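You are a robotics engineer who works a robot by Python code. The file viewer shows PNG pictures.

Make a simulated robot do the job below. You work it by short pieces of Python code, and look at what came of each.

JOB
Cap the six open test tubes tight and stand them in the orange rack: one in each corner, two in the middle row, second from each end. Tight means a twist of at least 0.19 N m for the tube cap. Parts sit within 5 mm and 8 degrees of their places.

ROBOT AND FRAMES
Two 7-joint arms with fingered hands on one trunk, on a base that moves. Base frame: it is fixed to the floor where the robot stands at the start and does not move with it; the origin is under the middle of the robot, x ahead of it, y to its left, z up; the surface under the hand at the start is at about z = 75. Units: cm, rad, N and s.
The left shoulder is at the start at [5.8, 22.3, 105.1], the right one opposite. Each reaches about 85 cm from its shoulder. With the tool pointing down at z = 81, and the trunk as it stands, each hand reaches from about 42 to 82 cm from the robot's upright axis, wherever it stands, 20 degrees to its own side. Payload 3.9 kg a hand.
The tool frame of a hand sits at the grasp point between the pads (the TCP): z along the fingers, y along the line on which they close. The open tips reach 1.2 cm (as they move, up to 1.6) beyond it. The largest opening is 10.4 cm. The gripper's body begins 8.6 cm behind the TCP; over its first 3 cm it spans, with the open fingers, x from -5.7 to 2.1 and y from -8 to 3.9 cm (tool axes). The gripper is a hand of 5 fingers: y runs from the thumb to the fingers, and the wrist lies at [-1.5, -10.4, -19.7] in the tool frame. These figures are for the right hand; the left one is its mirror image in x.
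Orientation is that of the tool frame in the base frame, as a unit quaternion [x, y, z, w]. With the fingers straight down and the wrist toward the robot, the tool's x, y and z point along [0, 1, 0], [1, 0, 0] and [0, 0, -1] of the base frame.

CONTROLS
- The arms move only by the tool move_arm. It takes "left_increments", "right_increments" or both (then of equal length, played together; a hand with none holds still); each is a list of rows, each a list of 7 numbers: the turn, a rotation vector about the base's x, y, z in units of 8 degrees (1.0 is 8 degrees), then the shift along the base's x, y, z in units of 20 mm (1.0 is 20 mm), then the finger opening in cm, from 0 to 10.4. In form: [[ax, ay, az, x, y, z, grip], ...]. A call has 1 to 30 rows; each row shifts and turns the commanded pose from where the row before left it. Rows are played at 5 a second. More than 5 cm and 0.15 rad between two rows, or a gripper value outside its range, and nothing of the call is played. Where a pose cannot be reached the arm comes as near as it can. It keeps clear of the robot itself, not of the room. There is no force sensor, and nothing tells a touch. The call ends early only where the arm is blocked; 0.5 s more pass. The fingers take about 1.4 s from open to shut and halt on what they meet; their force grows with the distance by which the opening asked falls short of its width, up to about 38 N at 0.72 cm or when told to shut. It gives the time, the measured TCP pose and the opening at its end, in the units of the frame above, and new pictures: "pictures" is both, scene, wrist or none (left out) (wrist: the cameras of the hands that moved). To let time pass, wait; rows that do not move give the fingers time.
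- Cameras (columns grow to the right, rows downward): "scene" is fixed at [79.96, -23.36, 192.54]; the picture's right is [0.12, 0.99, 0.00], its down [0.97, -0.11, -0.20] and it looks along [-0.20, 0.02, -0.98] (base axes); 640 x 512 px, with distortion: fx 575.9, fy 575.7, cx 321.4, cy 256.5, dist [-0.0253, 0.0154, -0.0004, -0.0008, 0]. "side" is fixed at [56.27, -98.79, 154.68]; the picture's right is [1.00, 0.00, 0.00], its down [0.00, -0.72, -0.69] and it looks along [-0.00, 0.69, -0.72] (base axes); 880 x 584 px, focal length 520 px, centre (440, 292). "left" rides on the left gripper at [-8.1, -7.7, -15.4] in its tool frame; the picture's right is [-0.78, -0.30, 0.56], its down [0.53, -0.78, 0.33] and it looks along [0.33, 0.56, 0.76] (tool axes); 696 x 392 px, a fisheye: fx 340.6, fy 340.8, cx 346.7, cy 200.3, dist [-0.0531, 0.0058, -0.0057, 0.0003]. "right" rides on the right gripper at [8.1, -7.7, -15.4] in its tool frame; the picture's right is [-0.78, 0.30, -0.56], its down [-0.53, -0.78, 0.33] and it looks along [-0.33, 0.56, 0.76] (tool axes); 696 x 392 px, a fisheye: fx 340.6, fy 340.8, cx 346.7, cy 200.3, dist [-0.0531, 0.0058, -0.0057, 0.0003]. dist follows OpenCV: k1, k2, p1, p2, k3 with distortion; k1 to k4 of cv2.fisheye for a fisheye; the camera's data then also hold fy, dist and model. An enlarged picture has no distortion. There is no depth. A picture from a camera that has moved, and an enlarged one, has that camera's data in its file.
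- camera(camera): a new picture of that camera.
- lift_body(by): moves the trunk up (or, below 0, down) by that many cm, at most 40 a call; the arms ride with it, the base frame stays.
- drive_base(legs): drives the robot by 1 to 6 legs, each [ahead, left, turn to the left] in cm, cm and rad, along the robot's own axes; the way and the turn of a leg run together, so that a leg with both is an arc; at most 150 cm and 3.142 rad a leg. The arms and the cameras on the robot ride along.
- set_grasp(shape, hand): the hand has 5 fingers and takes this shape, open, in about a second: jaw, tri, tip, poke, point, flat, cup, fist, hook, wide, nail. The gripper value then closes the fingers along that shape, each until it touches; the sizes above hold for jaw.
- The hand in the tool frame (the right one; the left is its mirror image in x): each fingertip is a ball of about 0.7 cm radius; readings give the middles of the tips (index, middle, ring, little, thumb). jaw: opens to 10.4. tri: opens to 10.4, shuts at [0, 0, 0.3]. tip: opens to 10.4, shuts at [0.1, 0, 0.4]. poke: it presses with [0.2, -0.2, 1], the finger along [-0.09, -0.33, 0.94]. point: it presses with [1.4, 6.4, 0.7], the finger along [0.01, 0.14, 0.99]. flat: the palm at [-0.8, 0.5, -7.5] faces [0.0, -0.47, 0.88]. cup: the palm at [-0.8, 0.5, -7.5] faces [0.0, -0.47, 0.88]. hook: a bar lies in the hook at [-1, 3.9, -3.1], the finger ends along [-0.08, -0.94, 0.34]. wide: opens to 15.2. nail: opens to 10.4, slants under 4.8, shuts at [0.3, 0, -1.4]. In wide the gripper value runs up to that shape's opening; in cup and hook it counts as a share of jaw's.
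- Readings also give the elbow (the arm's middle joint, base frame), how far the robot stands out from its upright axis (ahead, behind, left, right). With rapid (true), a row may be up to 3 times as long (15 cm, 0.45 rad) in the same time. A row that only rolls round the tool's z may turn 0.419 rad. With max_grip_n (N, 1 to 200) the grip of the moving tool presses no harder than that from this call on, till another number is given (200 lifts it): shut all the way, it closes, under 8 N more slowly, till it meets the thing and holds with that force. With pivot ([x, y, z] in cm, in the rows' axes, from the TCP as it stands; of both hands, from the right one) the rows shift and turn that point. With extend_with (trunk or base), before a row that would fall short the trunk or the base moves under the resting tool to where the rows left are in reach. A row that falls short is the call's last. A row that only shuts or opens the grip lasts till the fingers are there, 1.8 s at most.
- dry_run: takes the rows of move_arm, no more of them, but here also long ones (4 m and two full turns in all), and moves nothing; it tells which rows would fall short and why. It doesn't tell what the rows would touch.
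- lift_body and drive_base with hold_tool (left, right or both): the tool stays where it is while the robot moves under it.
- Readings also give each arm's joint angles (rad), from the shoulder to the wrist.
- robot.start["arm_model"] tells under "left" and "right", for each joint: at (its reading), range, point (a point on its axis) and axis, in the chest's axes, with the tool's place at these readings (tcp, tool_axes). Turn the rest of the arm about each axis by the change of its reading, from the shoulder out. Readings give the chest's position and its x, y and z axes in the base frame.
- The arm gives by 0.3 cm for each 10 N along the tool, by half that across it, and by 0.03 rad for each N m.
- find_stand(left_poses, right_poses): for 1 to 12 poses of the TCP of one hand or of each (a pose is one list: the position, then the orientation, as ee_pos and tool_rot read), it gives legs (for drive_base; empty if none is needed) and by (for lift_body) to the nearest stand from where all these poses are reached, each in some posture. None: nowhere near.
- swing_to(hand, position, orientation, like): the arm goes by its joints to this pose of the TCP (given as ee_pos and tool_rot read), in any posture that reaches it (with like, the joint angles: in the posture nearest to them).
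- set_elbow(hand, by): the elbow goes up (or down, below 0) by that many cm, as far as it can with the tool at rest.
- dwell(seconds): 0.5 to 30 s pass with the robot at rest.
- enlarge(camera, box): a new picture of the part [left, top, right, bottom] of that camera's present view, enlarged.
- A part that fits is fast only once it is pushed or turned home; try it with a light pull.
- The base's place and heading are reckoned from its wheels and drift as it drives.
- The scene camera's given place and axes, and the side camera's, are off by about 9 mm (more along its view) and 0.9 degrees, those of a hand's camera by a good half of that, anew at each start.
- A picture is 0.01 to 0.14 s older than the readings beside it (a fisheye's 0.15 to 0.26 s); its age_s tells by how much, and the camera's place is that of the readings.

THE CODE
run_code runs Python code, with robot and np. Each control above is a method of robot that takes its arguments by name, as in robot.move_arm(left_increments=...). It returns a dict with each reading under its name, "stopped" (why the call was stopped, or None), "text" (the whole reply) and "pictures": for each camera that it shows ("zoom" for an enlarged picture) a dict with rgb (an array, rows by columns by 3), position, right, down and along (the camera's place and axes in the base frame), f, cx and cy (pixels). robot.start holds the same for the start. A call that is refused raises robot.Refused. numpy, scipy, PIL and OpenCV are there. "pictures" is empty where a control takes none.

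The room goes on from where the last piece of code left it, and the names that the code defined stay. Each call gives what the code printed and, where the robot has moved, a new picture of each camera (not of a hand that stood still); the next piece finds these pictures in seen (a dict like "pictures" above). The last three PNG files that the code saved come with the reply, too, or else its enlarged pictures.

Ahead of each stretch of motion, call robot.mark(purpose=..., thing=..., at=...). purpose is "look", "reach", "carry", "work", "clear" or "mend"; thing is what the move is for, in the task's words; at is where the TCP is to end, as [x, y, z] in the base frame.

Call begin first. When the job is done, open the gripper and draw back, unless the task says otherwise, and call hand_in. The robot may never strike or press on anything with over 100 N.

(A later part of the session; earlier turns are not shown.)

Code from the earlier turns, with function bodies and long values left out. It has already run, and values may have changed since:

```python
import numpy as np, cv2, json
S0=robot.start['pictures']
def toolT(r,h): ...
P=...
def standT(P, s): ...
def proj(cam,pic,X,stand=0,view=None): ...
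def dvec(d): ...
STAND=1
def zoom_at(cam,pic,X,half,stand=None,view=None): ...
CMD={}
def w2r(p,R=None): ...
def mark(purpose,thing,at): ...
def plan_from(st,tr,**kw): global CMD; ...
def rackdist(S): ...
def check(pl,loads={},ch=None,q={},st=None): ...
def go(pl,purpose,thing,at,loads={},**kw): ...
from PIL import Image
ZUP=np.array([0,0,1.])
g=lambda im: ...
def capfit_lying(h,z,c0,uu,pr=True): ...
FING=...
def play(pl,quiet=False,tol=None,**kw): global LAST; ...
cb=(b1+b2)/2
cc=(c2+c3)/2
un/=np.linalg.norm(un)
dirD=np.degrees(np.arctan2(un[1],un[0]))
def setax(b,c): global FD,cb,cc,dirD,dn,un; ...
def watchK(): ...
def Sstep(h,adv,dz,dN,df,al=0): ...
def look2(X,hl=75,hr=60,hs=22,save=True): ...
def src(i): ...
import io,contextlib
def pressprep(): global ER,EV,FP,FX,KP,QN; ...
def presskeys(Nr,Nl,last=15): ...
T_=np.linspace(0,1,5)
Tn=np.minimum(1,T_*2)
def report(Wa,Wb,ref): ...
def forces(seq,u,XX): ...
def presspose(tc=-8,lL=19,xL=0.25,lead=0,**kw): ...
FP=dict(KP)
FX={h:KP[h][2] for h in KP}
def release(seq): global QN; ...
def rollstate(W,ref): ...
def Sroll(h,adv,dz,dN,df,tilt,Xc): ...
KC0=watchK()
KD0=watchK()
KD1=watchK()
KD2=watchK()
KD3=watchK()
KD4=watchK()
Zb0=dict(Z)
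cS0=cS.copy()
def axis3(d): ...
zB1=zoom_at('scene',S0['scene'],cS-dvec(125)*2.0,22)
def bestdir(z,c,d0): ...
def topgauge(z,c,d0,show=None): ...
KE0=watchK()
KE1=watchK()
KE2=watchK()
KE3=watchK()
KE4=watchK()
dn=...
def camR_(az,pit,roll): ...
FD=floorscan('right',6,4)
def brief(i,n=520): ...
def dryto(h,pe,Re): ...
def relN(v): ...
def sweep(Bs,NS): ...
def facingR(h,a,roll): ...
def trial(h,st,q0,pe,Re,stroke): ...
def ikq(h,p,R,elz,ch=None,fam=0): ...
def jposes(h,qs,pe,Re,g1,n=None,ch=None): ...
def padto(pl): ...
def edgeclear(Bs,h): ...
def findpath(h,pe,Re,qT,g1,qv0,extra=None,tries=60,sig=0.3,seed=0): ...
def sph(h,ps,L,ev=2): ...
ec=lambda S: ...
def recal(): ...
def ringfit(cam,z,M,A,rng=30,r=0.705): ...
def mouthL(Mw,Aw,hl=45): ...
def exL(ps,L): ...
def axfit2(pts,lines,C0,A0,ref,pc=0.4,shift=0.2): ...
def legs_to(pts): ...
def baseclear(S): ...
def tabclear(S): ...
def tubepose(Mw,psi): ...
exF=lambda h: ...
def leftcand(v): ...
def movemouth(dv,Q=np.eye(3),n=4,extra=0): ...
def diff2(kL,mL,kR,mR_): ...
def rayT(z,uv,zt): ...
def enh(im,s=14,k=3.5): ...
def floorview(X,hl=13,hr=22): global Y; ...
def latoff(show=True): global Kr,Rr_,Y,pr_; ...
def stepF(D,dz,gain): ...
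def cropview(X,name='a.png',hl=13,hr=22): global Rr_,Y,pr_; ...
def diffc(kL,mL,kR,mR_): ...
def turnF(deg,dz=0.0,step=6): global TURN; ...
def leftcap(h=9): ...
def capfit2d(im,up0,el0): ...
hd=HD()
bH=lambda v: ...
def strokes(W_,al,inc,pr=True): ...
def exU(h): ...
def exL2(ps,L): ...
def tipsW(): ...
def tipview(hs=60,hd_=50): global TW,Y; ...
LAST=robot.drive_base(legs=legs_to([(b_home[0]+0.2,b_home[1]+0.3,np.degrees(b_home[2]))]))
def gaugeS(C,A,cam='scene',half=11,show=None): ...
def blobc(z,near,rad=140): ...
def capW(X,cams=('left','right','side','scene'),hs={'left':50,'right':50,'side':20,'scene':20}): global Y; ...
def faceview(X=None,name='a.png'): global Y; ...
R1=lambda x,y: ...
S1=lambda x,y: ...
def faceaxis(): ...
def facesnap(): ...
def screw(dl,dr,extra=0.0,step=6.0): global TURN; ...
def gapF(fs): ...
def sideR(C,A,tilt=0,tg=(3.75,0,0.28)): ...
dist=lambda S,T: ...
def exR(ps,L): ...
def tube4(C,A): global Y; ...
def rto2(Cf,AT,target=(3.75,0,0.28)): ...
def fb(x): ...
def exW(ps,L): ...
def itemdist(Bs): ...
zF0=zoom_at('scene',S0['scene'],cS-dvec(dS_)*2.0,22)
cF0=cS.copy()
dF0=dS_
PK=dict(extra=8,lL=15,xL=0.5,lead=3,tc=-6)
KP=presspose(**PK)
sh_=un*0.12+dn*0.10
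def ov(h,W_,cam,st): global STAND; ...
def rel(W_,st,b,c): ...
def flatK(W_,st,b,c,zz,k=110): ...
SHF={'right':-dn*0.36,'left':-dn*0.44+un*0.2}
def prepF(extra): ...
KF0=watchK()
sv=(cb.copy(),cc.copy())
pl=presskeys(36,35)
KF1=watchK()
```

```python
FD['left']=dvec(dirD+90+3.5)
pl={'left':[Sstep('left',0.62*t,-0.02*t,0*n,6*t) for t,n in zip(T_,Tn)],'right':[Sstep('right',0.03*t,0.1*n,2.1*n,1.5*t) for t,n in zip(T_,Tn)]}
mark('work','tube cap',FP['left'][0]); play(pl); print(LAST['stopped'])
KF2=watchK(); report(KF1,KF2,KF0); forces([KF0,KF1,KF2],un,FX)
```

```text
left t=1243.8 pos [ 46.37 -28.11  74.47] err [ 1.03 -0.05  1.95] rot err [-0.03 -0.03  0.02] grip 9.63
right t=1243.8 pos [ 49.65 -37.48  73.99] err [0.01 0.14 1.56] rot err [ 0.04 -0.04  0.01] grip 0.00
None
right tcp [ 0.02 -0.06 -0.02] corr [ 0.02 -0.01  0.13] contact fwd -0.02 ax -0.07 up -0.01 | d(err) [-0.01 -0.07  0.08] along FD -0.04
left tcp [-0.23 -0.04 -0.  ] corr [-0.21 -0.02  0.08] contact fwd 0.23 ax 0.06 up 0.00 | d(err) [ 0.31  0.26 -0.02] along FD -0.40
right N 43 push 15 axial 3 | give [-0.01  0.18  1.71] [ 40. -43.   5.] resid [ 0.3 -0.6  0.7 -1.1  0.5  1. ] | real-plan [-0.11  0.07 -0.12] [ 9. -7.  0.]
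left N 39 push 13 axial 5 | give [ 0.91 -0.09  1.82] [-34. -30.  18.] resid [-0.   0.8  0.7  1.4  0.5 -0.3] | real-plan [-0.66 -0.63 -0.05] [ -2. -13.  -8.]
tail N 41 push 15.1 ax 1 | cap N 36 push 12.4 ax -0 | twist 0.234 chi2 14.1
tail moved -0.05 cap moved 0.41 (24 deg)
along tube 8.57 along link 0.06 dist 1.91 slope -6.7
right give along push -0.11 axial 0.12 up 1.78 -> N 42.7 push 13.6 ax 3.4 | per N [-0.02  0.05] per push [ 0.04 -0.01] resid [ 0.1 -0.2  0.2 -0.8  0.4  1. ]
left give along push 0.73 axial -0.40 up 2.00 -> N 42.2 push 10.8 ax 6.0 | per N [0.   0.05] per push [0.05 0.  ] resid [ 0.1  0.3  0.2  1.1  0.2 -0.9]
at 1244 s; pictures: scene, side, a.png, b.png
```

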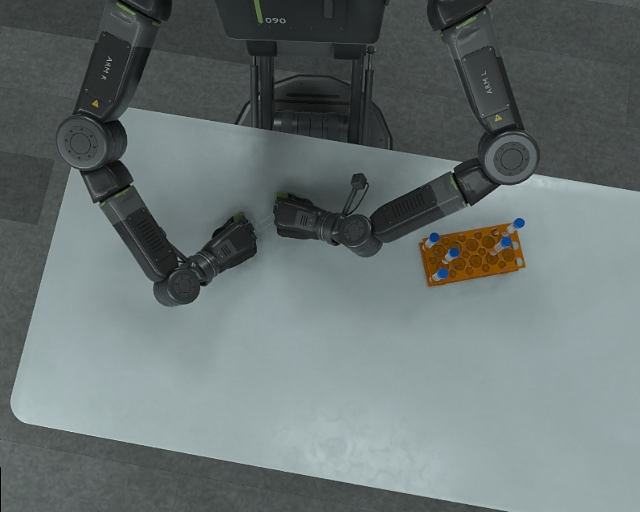

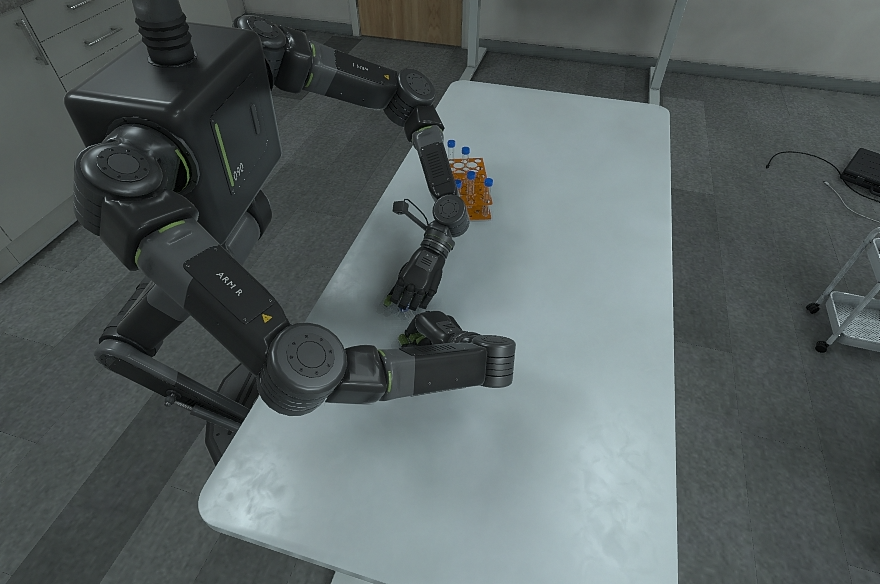

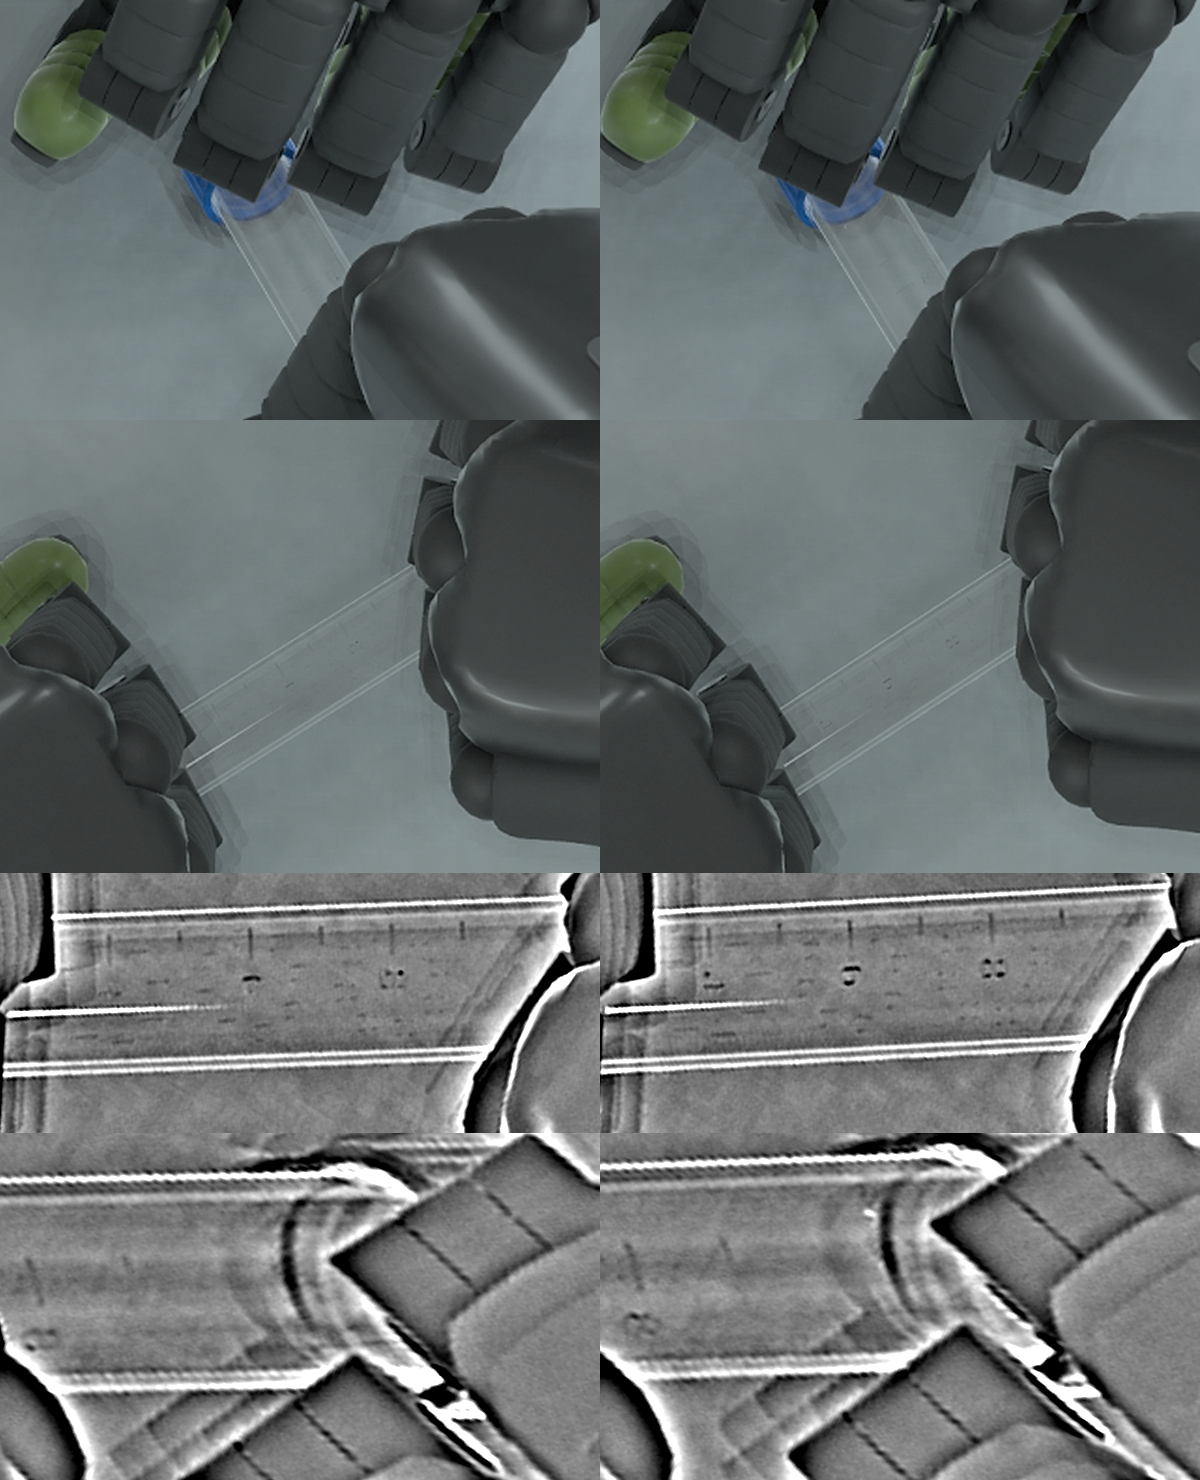

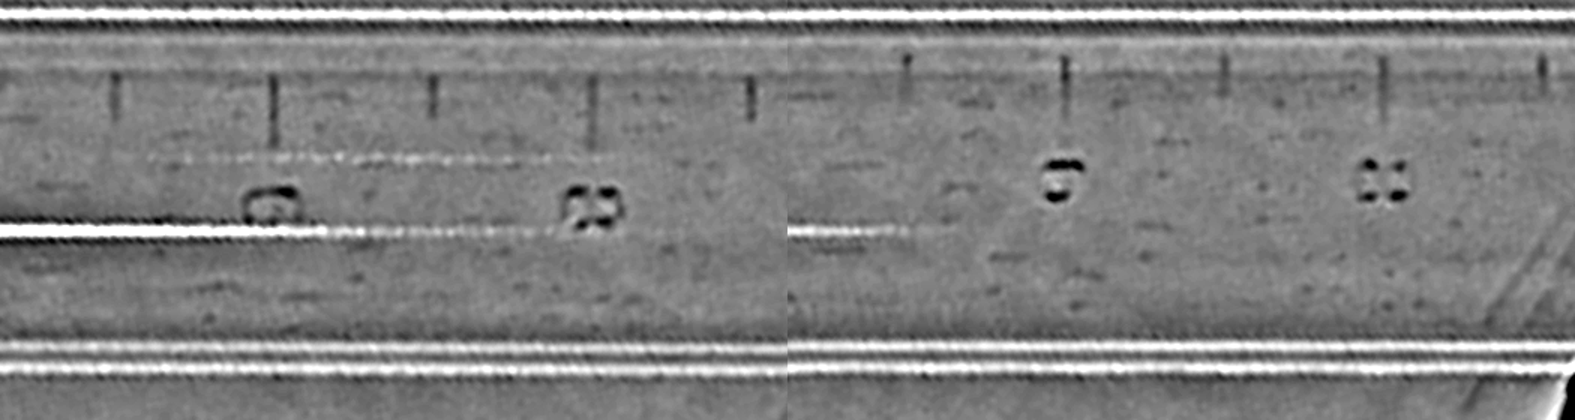

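```python
FD['left']=dvec(dirD+90+5); Xtop=w2r(cb+un*8.4+dn*0.35+ZUP*1.15)
pl={'left':[Sroll('left',0.5*t,0.04*n,0.8*n,4*t,2.5*t,Xtop) for t,n in zip(T_,Tn)],'right':[Sstep('right',0.0*t,0.14*n,3.0*n,1.0*t) for t,n in zip(T_,Tn)]}
mark('work','tube cap',FP['left'][0]); play(pl); print(LAST['stopped'])
KF3=watchK(); report(KF2,KF3,KF0); forces([KF0,KF1,KF2,KF3],un,FX)
```

```text
left t=1245.1 pos [ 45.9  -28.44  74.5 ] err [ 0.9  -0.18  2.08] rot err [-0.03 -0.03  0.01] grip 9.63
right t=1245.1 pos [ 49.69 -37.52  73.97] err [0.05 0.1  1.68] rot err [ 0.04 -0.05  0.01] grip 0.00
None
right tcp [ 0.03 -0.06 -0.01] corr [-0.01 -0.02  0.01] contact fwd 0.01 ax -0.06 up -0.01 | d(err) [ 0.03 -0.06  0.13] along FD 0.00
left tcp [-0.43 -0.21 -0.07] corr [ 0.04  0.12 -0.1 ] contact fwd 0.62 ax -0.06 up 0.01 | d(err) [-0.09 -0.01  0.03] along FD 0.09
right N 45 push 16 axial 2 | give [0.03 0.14 1.83] [ 40. -44.   6.] resid [ 0.2 -0.4  0.5 -0.7  0.4  0.7] | real-plan [-0.07  0.03 -0.14] [ 7. -5.  1.]
left N 39 push 9 axial 2 | give [ 0.78 -0.22  1.95] [-27. -29.  13.] resid [ 0.2  0.5 -0.1  1.2 -0.9 -0.2] | real-plan [-1.13 -0.96 -0.02] [ 29. -50. -16.]
tail N 43 push 13.4 ax 0 | cap N 36 push 10.7 ax -3 | twist 0.204 chi2 7.2
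tail moved -0.06 cap moved 0.70 (41 deg)
along tube 8.78 along link -0.42 dist 1.97 slope -3.4
right give along push -0.11 axial 0.05 up 1.92 -> N 45.6 push 14.8 ax 1.9 | per N [-0.02  0.05] per push [ 0.04 -0.01] resid [ 0.1 -0.1  0.1 -0.3  0.2  0.7]
left give along push 0.64 axial -0.37 up 2.03 -> N 43.2 push 8.9 ax 7.1 | per N [0.01 0.05] per push [0.05 0.  ] resid [ 0.1  0.1 -0.2  0.8 -1.3 -0.2]
at 1245 s; pictures: scene, left, side, a.png, b.png
```

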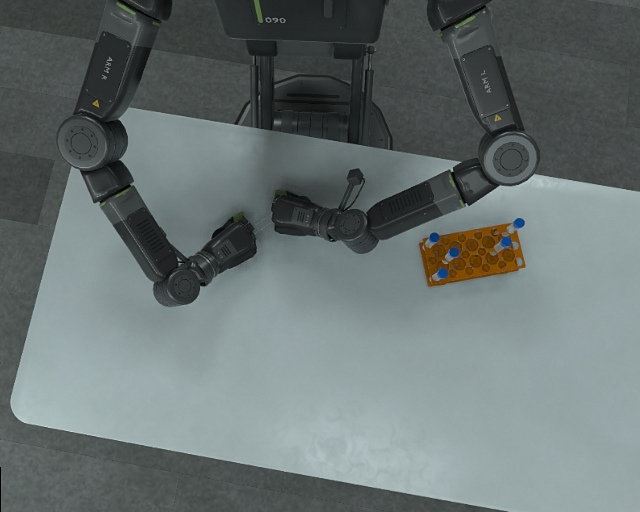

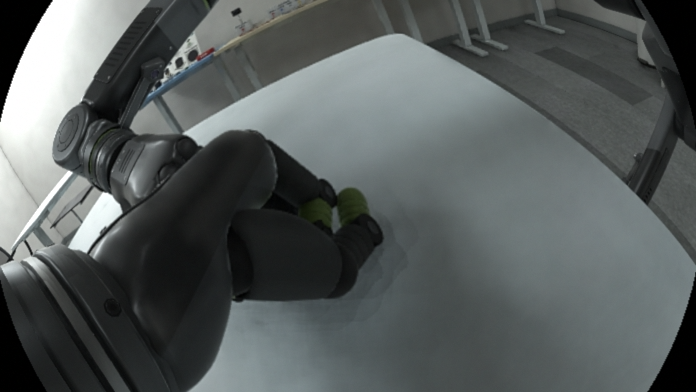

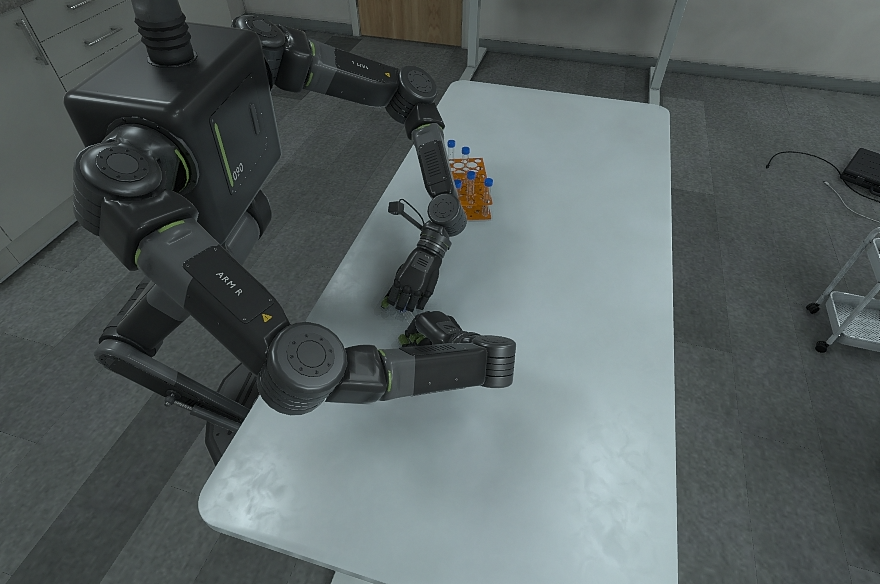

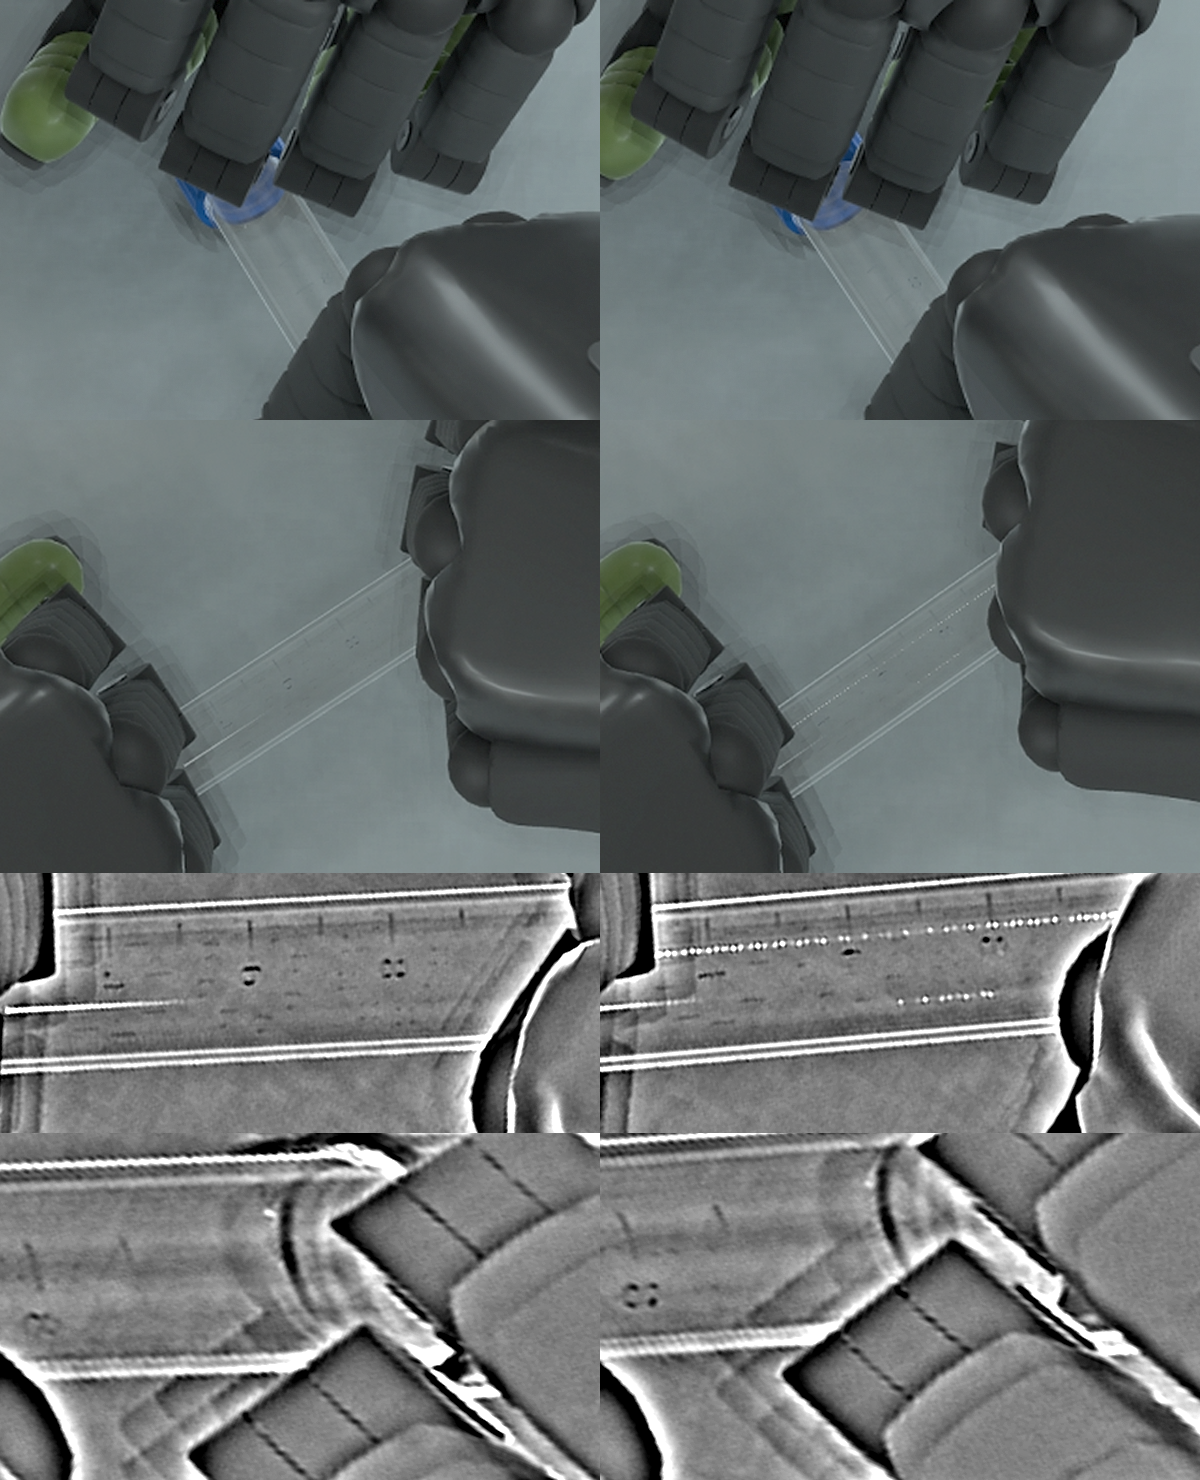

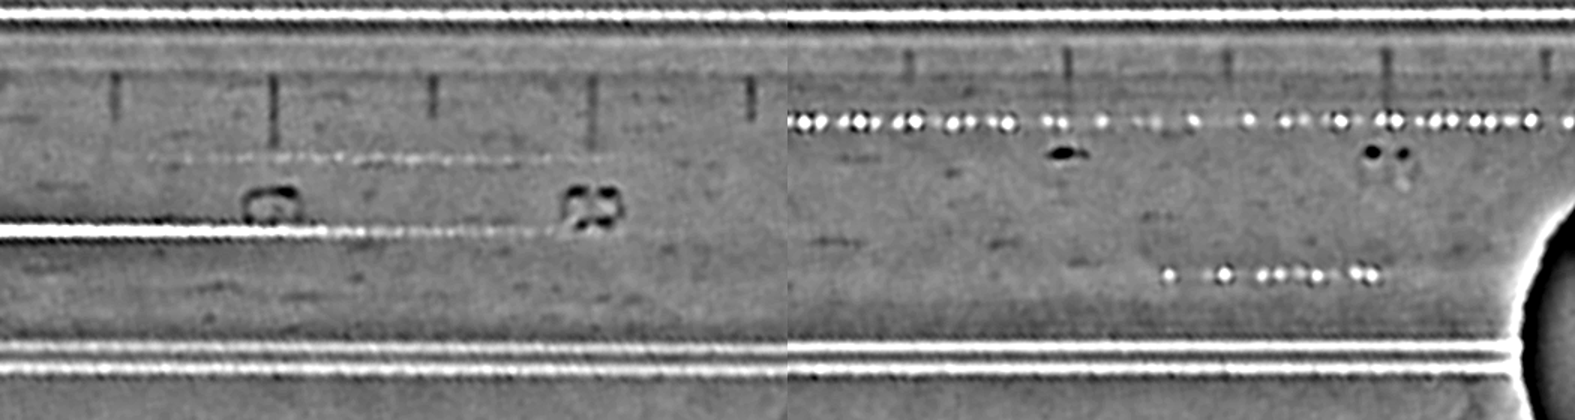

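```python
FD['left']=dvec(dirD+90+7.5); Xtop=w2r(cb+un*8.5+dn*0.7+ZUP*1.15); T4=np.array([0,0.25,0.62,1.0]); N4=np.array([0,0.7,1,1.])
pl={'left':[Sroll('left',0.5*t,0.04*n,0.8*n,4*t,1.5*t,Xtop) for t,n in zip(T4,N4)],'right':[Sstep('right',0.08*t,0.06*n,1.3*n,2.0*t) for t,n in zip(T4,N4)]}
mark('work','tube cap',FP['left'][0]); play(pl); print(LAST['stopped'])
KF4=watchK(); report(KF3,KF4,KF0); forces([KF0,KF1,KF2,KF3,KF4],un,FX); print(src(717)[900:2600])
```

```text
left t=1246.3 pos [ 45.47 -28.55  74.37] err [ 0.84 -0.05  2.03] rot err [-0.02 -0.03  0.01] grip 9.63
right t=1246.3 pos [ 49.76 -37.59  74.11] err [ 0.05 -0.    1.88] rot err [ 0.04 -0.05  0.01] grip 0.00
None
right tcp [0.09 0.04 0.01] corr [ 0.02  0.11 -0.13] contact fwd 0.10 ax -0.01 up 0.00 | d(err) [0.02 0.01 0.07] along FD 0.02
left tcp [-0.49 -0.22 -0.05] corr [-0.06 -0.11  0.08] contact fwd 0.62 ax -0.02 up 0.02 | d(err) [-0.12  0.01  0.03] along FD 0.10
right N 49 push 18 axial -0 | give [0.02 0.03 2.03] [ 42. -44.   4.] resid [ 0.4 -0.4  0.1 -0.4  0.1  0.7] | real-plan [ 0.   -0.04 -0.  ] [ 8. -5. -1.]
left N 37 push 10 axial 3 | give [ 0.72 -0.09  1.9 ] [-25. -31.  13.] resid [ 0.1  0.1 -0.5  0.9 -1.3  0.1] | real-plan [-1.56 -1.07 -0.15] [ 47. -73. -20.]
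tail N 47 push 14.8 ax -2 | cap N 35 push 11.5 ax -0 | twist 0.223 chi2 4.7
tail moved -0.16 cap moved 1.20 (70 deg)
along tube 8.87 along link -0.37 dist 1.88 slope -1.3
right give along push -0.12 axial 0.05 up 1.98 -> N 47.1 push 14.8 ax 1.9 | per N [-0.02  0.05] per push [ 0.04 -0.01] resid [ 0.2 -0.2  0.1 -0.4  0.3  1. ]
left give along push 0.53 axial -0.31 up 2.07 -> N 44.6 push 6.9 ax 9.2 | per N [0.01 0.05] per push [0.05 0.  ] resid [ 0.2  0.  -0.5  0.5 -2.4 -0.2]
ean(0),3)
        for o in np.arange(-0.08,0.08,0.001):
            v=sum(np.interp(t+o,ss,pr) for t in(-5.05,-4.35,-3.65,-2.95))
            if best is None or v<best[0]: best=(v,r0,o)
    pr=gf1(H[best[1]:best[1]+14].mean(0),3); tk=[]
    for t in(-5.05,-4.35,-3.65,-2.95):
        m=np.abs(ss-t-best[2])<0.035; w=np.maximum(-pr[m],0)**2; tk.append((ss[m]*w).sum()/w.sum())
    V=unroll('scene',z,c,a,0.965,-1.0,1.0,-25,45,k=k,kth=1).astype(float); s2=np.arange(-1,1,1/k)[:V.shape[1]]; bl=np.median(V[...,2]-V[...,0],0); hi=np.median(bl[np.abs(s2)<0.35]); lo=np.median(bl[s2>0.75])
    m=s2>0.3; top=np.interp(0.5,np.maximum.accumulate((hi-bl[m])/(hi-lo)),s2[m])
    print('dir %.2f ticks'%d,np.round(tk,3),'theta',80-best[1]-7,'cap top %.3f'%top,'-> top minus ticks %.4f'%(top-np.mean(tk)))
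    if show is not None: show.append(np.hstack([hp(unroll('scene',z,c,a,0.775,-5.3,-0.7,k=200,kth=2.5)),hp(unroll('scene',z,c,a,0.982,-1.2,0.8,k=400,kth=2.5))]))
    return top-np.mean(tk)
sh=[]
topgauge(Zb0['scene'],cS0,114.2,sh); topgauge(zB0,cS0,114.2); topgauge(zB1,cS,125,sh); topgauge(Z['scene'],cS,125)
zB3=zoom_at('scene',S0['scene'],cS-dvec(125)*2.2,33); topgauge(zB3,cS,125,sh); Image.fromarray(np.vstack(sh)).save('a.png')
at 1246 s; pictures: scene, left, side, a.png, b.png
```

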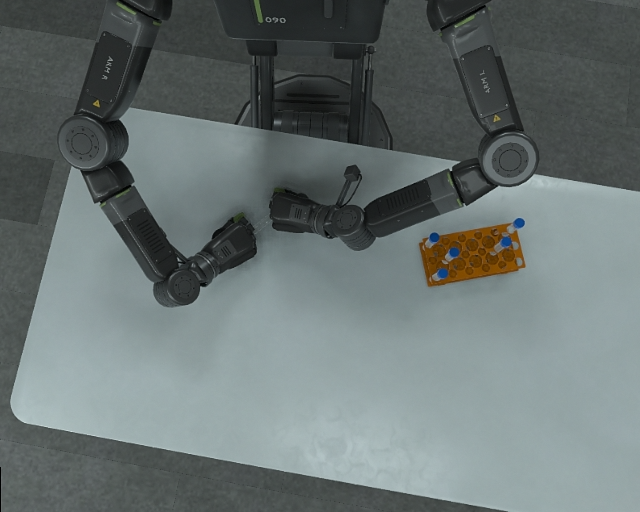

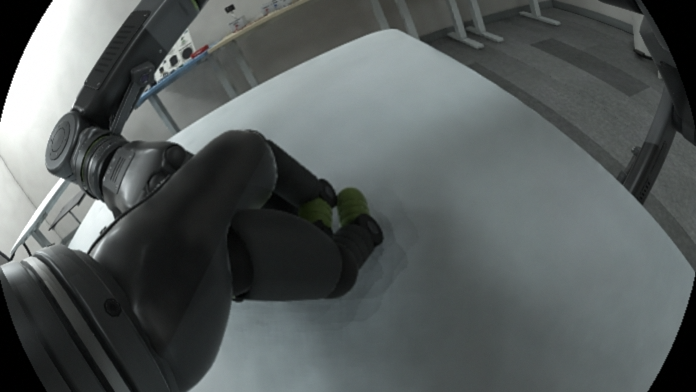

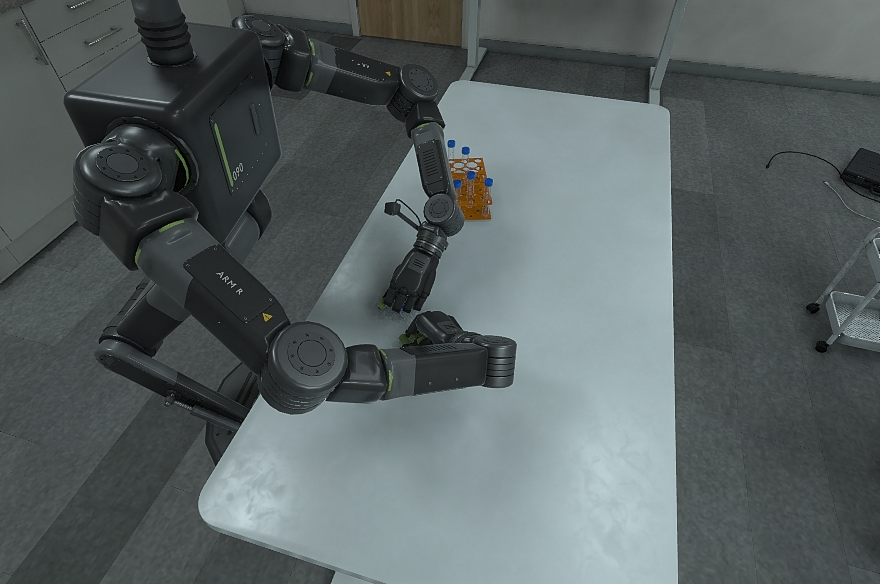

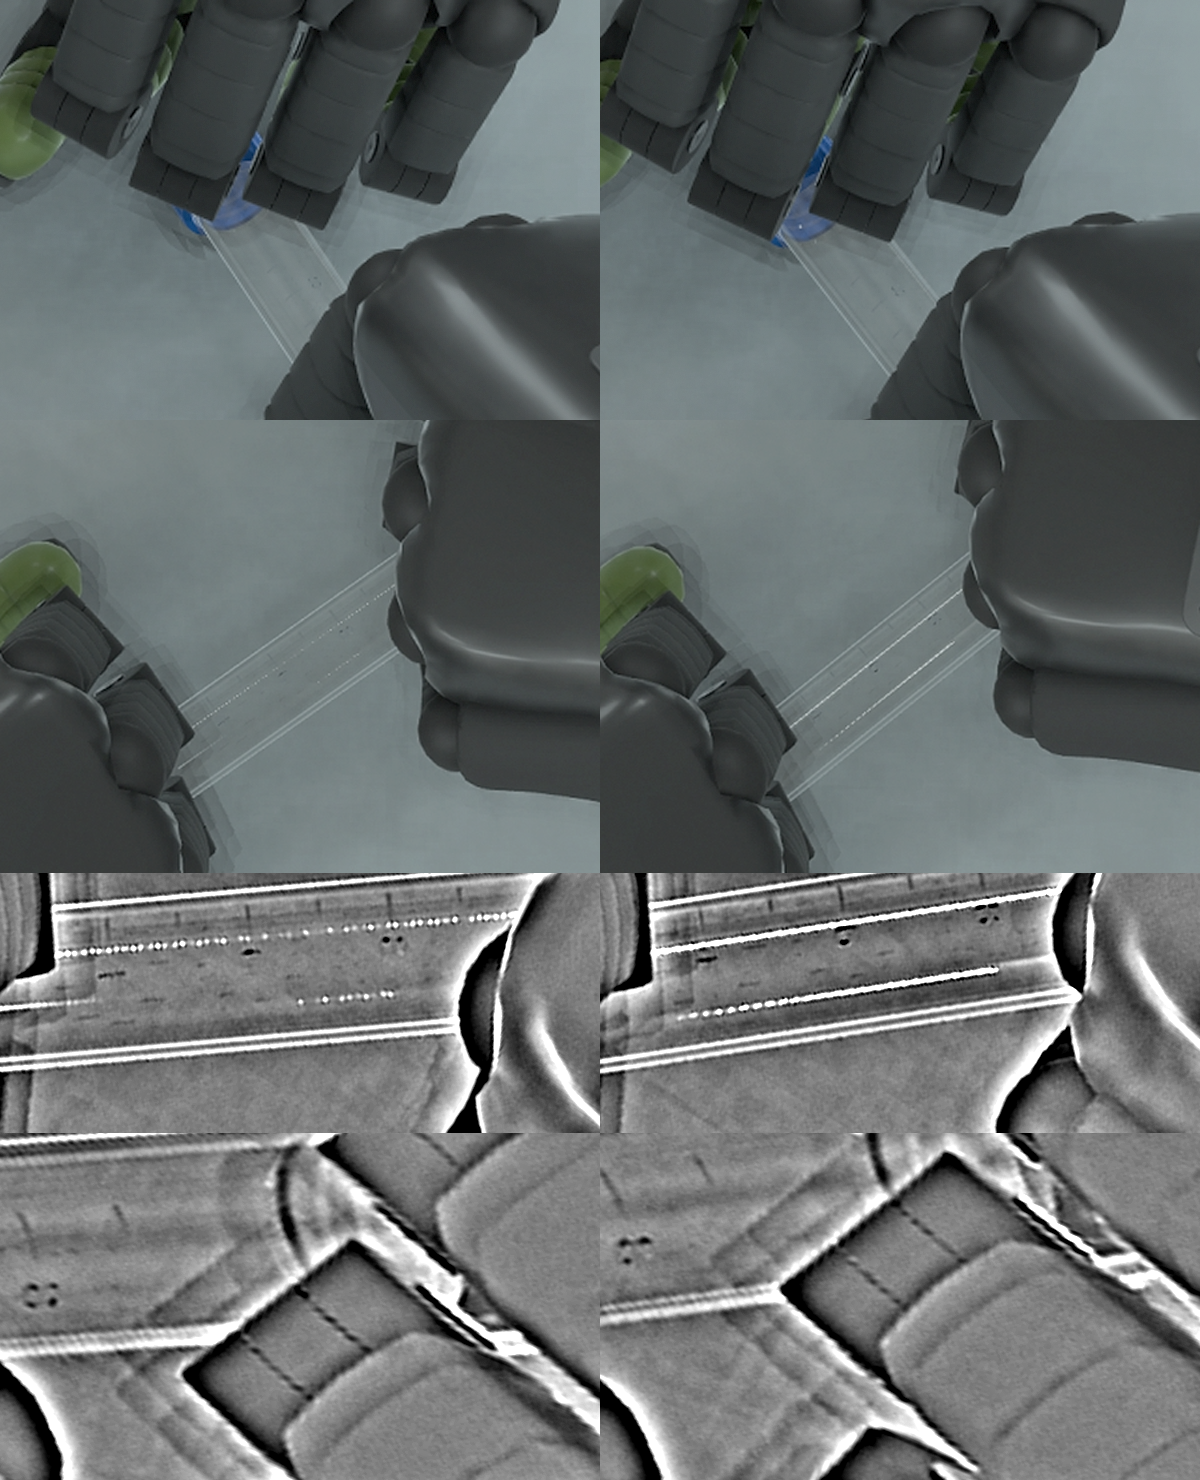

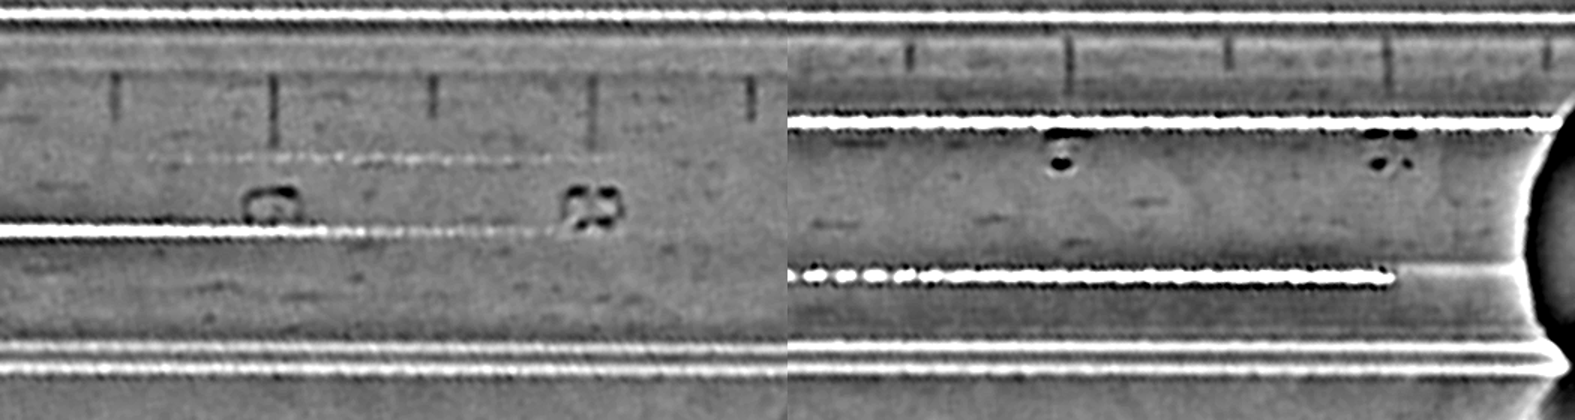

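```python
tm,cm=rollstate(KF4,KF0); p1=release(None); cbF0,ccF0=cb.copy(),cc.copy(); setax(cb+dn*(tm-0.03)+un*0.08,cc+dn*(cm+0.03))
st={h:p1[h][-1][:2] for h in p1}
p2=plan_from(st,{'left':[(st['left'][0]+ZUP*1.5+dvec(hd+95)*4.5,st['left'][1],0.0,3)],'right':[(st['right'][0]+ZUP*0.7,st['right'][1],0.0,3)]},sm=1.2,stretch=False)
pl={h:p1[h]+p2[h][1:] for h in p1}; Bs=check(pl); assert min(rackdist(np.vstack(x)) for x in Bs['left'])>1.5
go(pl,'clear','tube cap',pl['left'][-1][0])
Z=look2(cc-un*1.5,hl=70,hr=70,hs=20); cS,aS,im=capfit_lying('scene',Z['scene'],cc,un); c2,a2,i2=capfit_lying('side',Z['side'],cc,un)
dF1=bestdir(Z['scene'],cS,dirD); zF1=zoom_at('scene',S0['scene'],cS-dvec(dF1)*2.0,22); cF1=cS.copy(); sh=[]
for z_,c_,d_ in((zF0,cF0,dF0),(zF1,cF1,dF1),(Zb0['scene'],cS0,114.2),(zB1,np.array([47.85,-29.34,75.99]),125)):
    try:
        c_,_,_=capfit_lying('scene',z_,c_,dvec(d_)); topgauge(z_,c_,d_,sh)
    except Exception as e: print(e)
Image.fromarray(np.vstack(sh)).save('c.png'); s_=[]; gaugeS(cS,axis3(dF1),half=18,show=s_)
```

```text
tail moved -0.16 cap moved 1.20 (70 deg)
tail [ 52.35 -36.36] cap [ 47.39 -29.11] len 8.79 dir 124.4
left: arm-table 6.7 hand-table -0.9 rack 4.3(row 1) joint margin 0.55(j5) maxdq 0.05 ikerr 0.000 end q [ 1.24  0.67 -1.77  1.75  2.31 -0.69 -1.15] elbow [ 48.  17. 103.]
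right: arm-table 5.3 hand-table -0.9 rack 33.1(row 0) joint margin 0.36(j6) maxdq 0.04 ikerr 0.000 end q [ 1.14  0.51 -1.5   1.09  2.28 -1.62 -1.57] elbow [ 38. -60. 100.]
left-right clearance [3.6 3.7 3.7 3.7 3.7 3.7 3.7 3.6 4.2 5.6 7.  7.8 7.8]
rows 12 | every row is in reach
left t=1249.8 pos [ 45.89 -24.18  78.02] err [ 0.24 -0.08 -0.01] rot err [-0.  0.  0.] grip 9.63
right t=1249.8 pos [ 49.56 -37.64  76.69] err [-0.18 -0.09 -0.06] rot err [-0.  0.  0.] grip 0.00
scene cap [ 47.52 -29.16  75.99] dir 123.6 cost 2.7
side cap [ 47.5  -29.17  75.99] dir 125.6 cost 12.0
scene cap [ 48.49 -28.59  75.99] dir 114.5 cost 4.3
dir 114.60 ticks [-5.05 -4.35 -3.65 -2.95] theta 18 cap top 0.529 -> top minus ticks 4.5280
scene cap [ 47.52 -29.18  75.99] dir 121.7 cost 4.4
dir 122.61 ticks [-5.03 -4.33 -3.62 -2.92] theta 41 cap top 0.527 -> top minus ticks 4.5026
scene cap [ 48.54 -28.77  75.99] dir 113.8 cost 1.1
dir 114.15 ticks [-5.05 -4.35 -3.65 -2.95] theta -9 cap top 0.532 -> top minus ticks 4.5316
scene cap [ 47.67 -29.27  75.99] dir 124.4 cost 5.5
dir 123.60 ticks [-5.05 -4.35 -3.64 -2.94] theta 27 cap top 0.524 -> top minus ticks 4.5184
collar line 0.856 below cap centre; tilt -3 cost 33 score 101
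at 1250 s; pictures: scene, right, left, side, a.png, b.png, c.png
```

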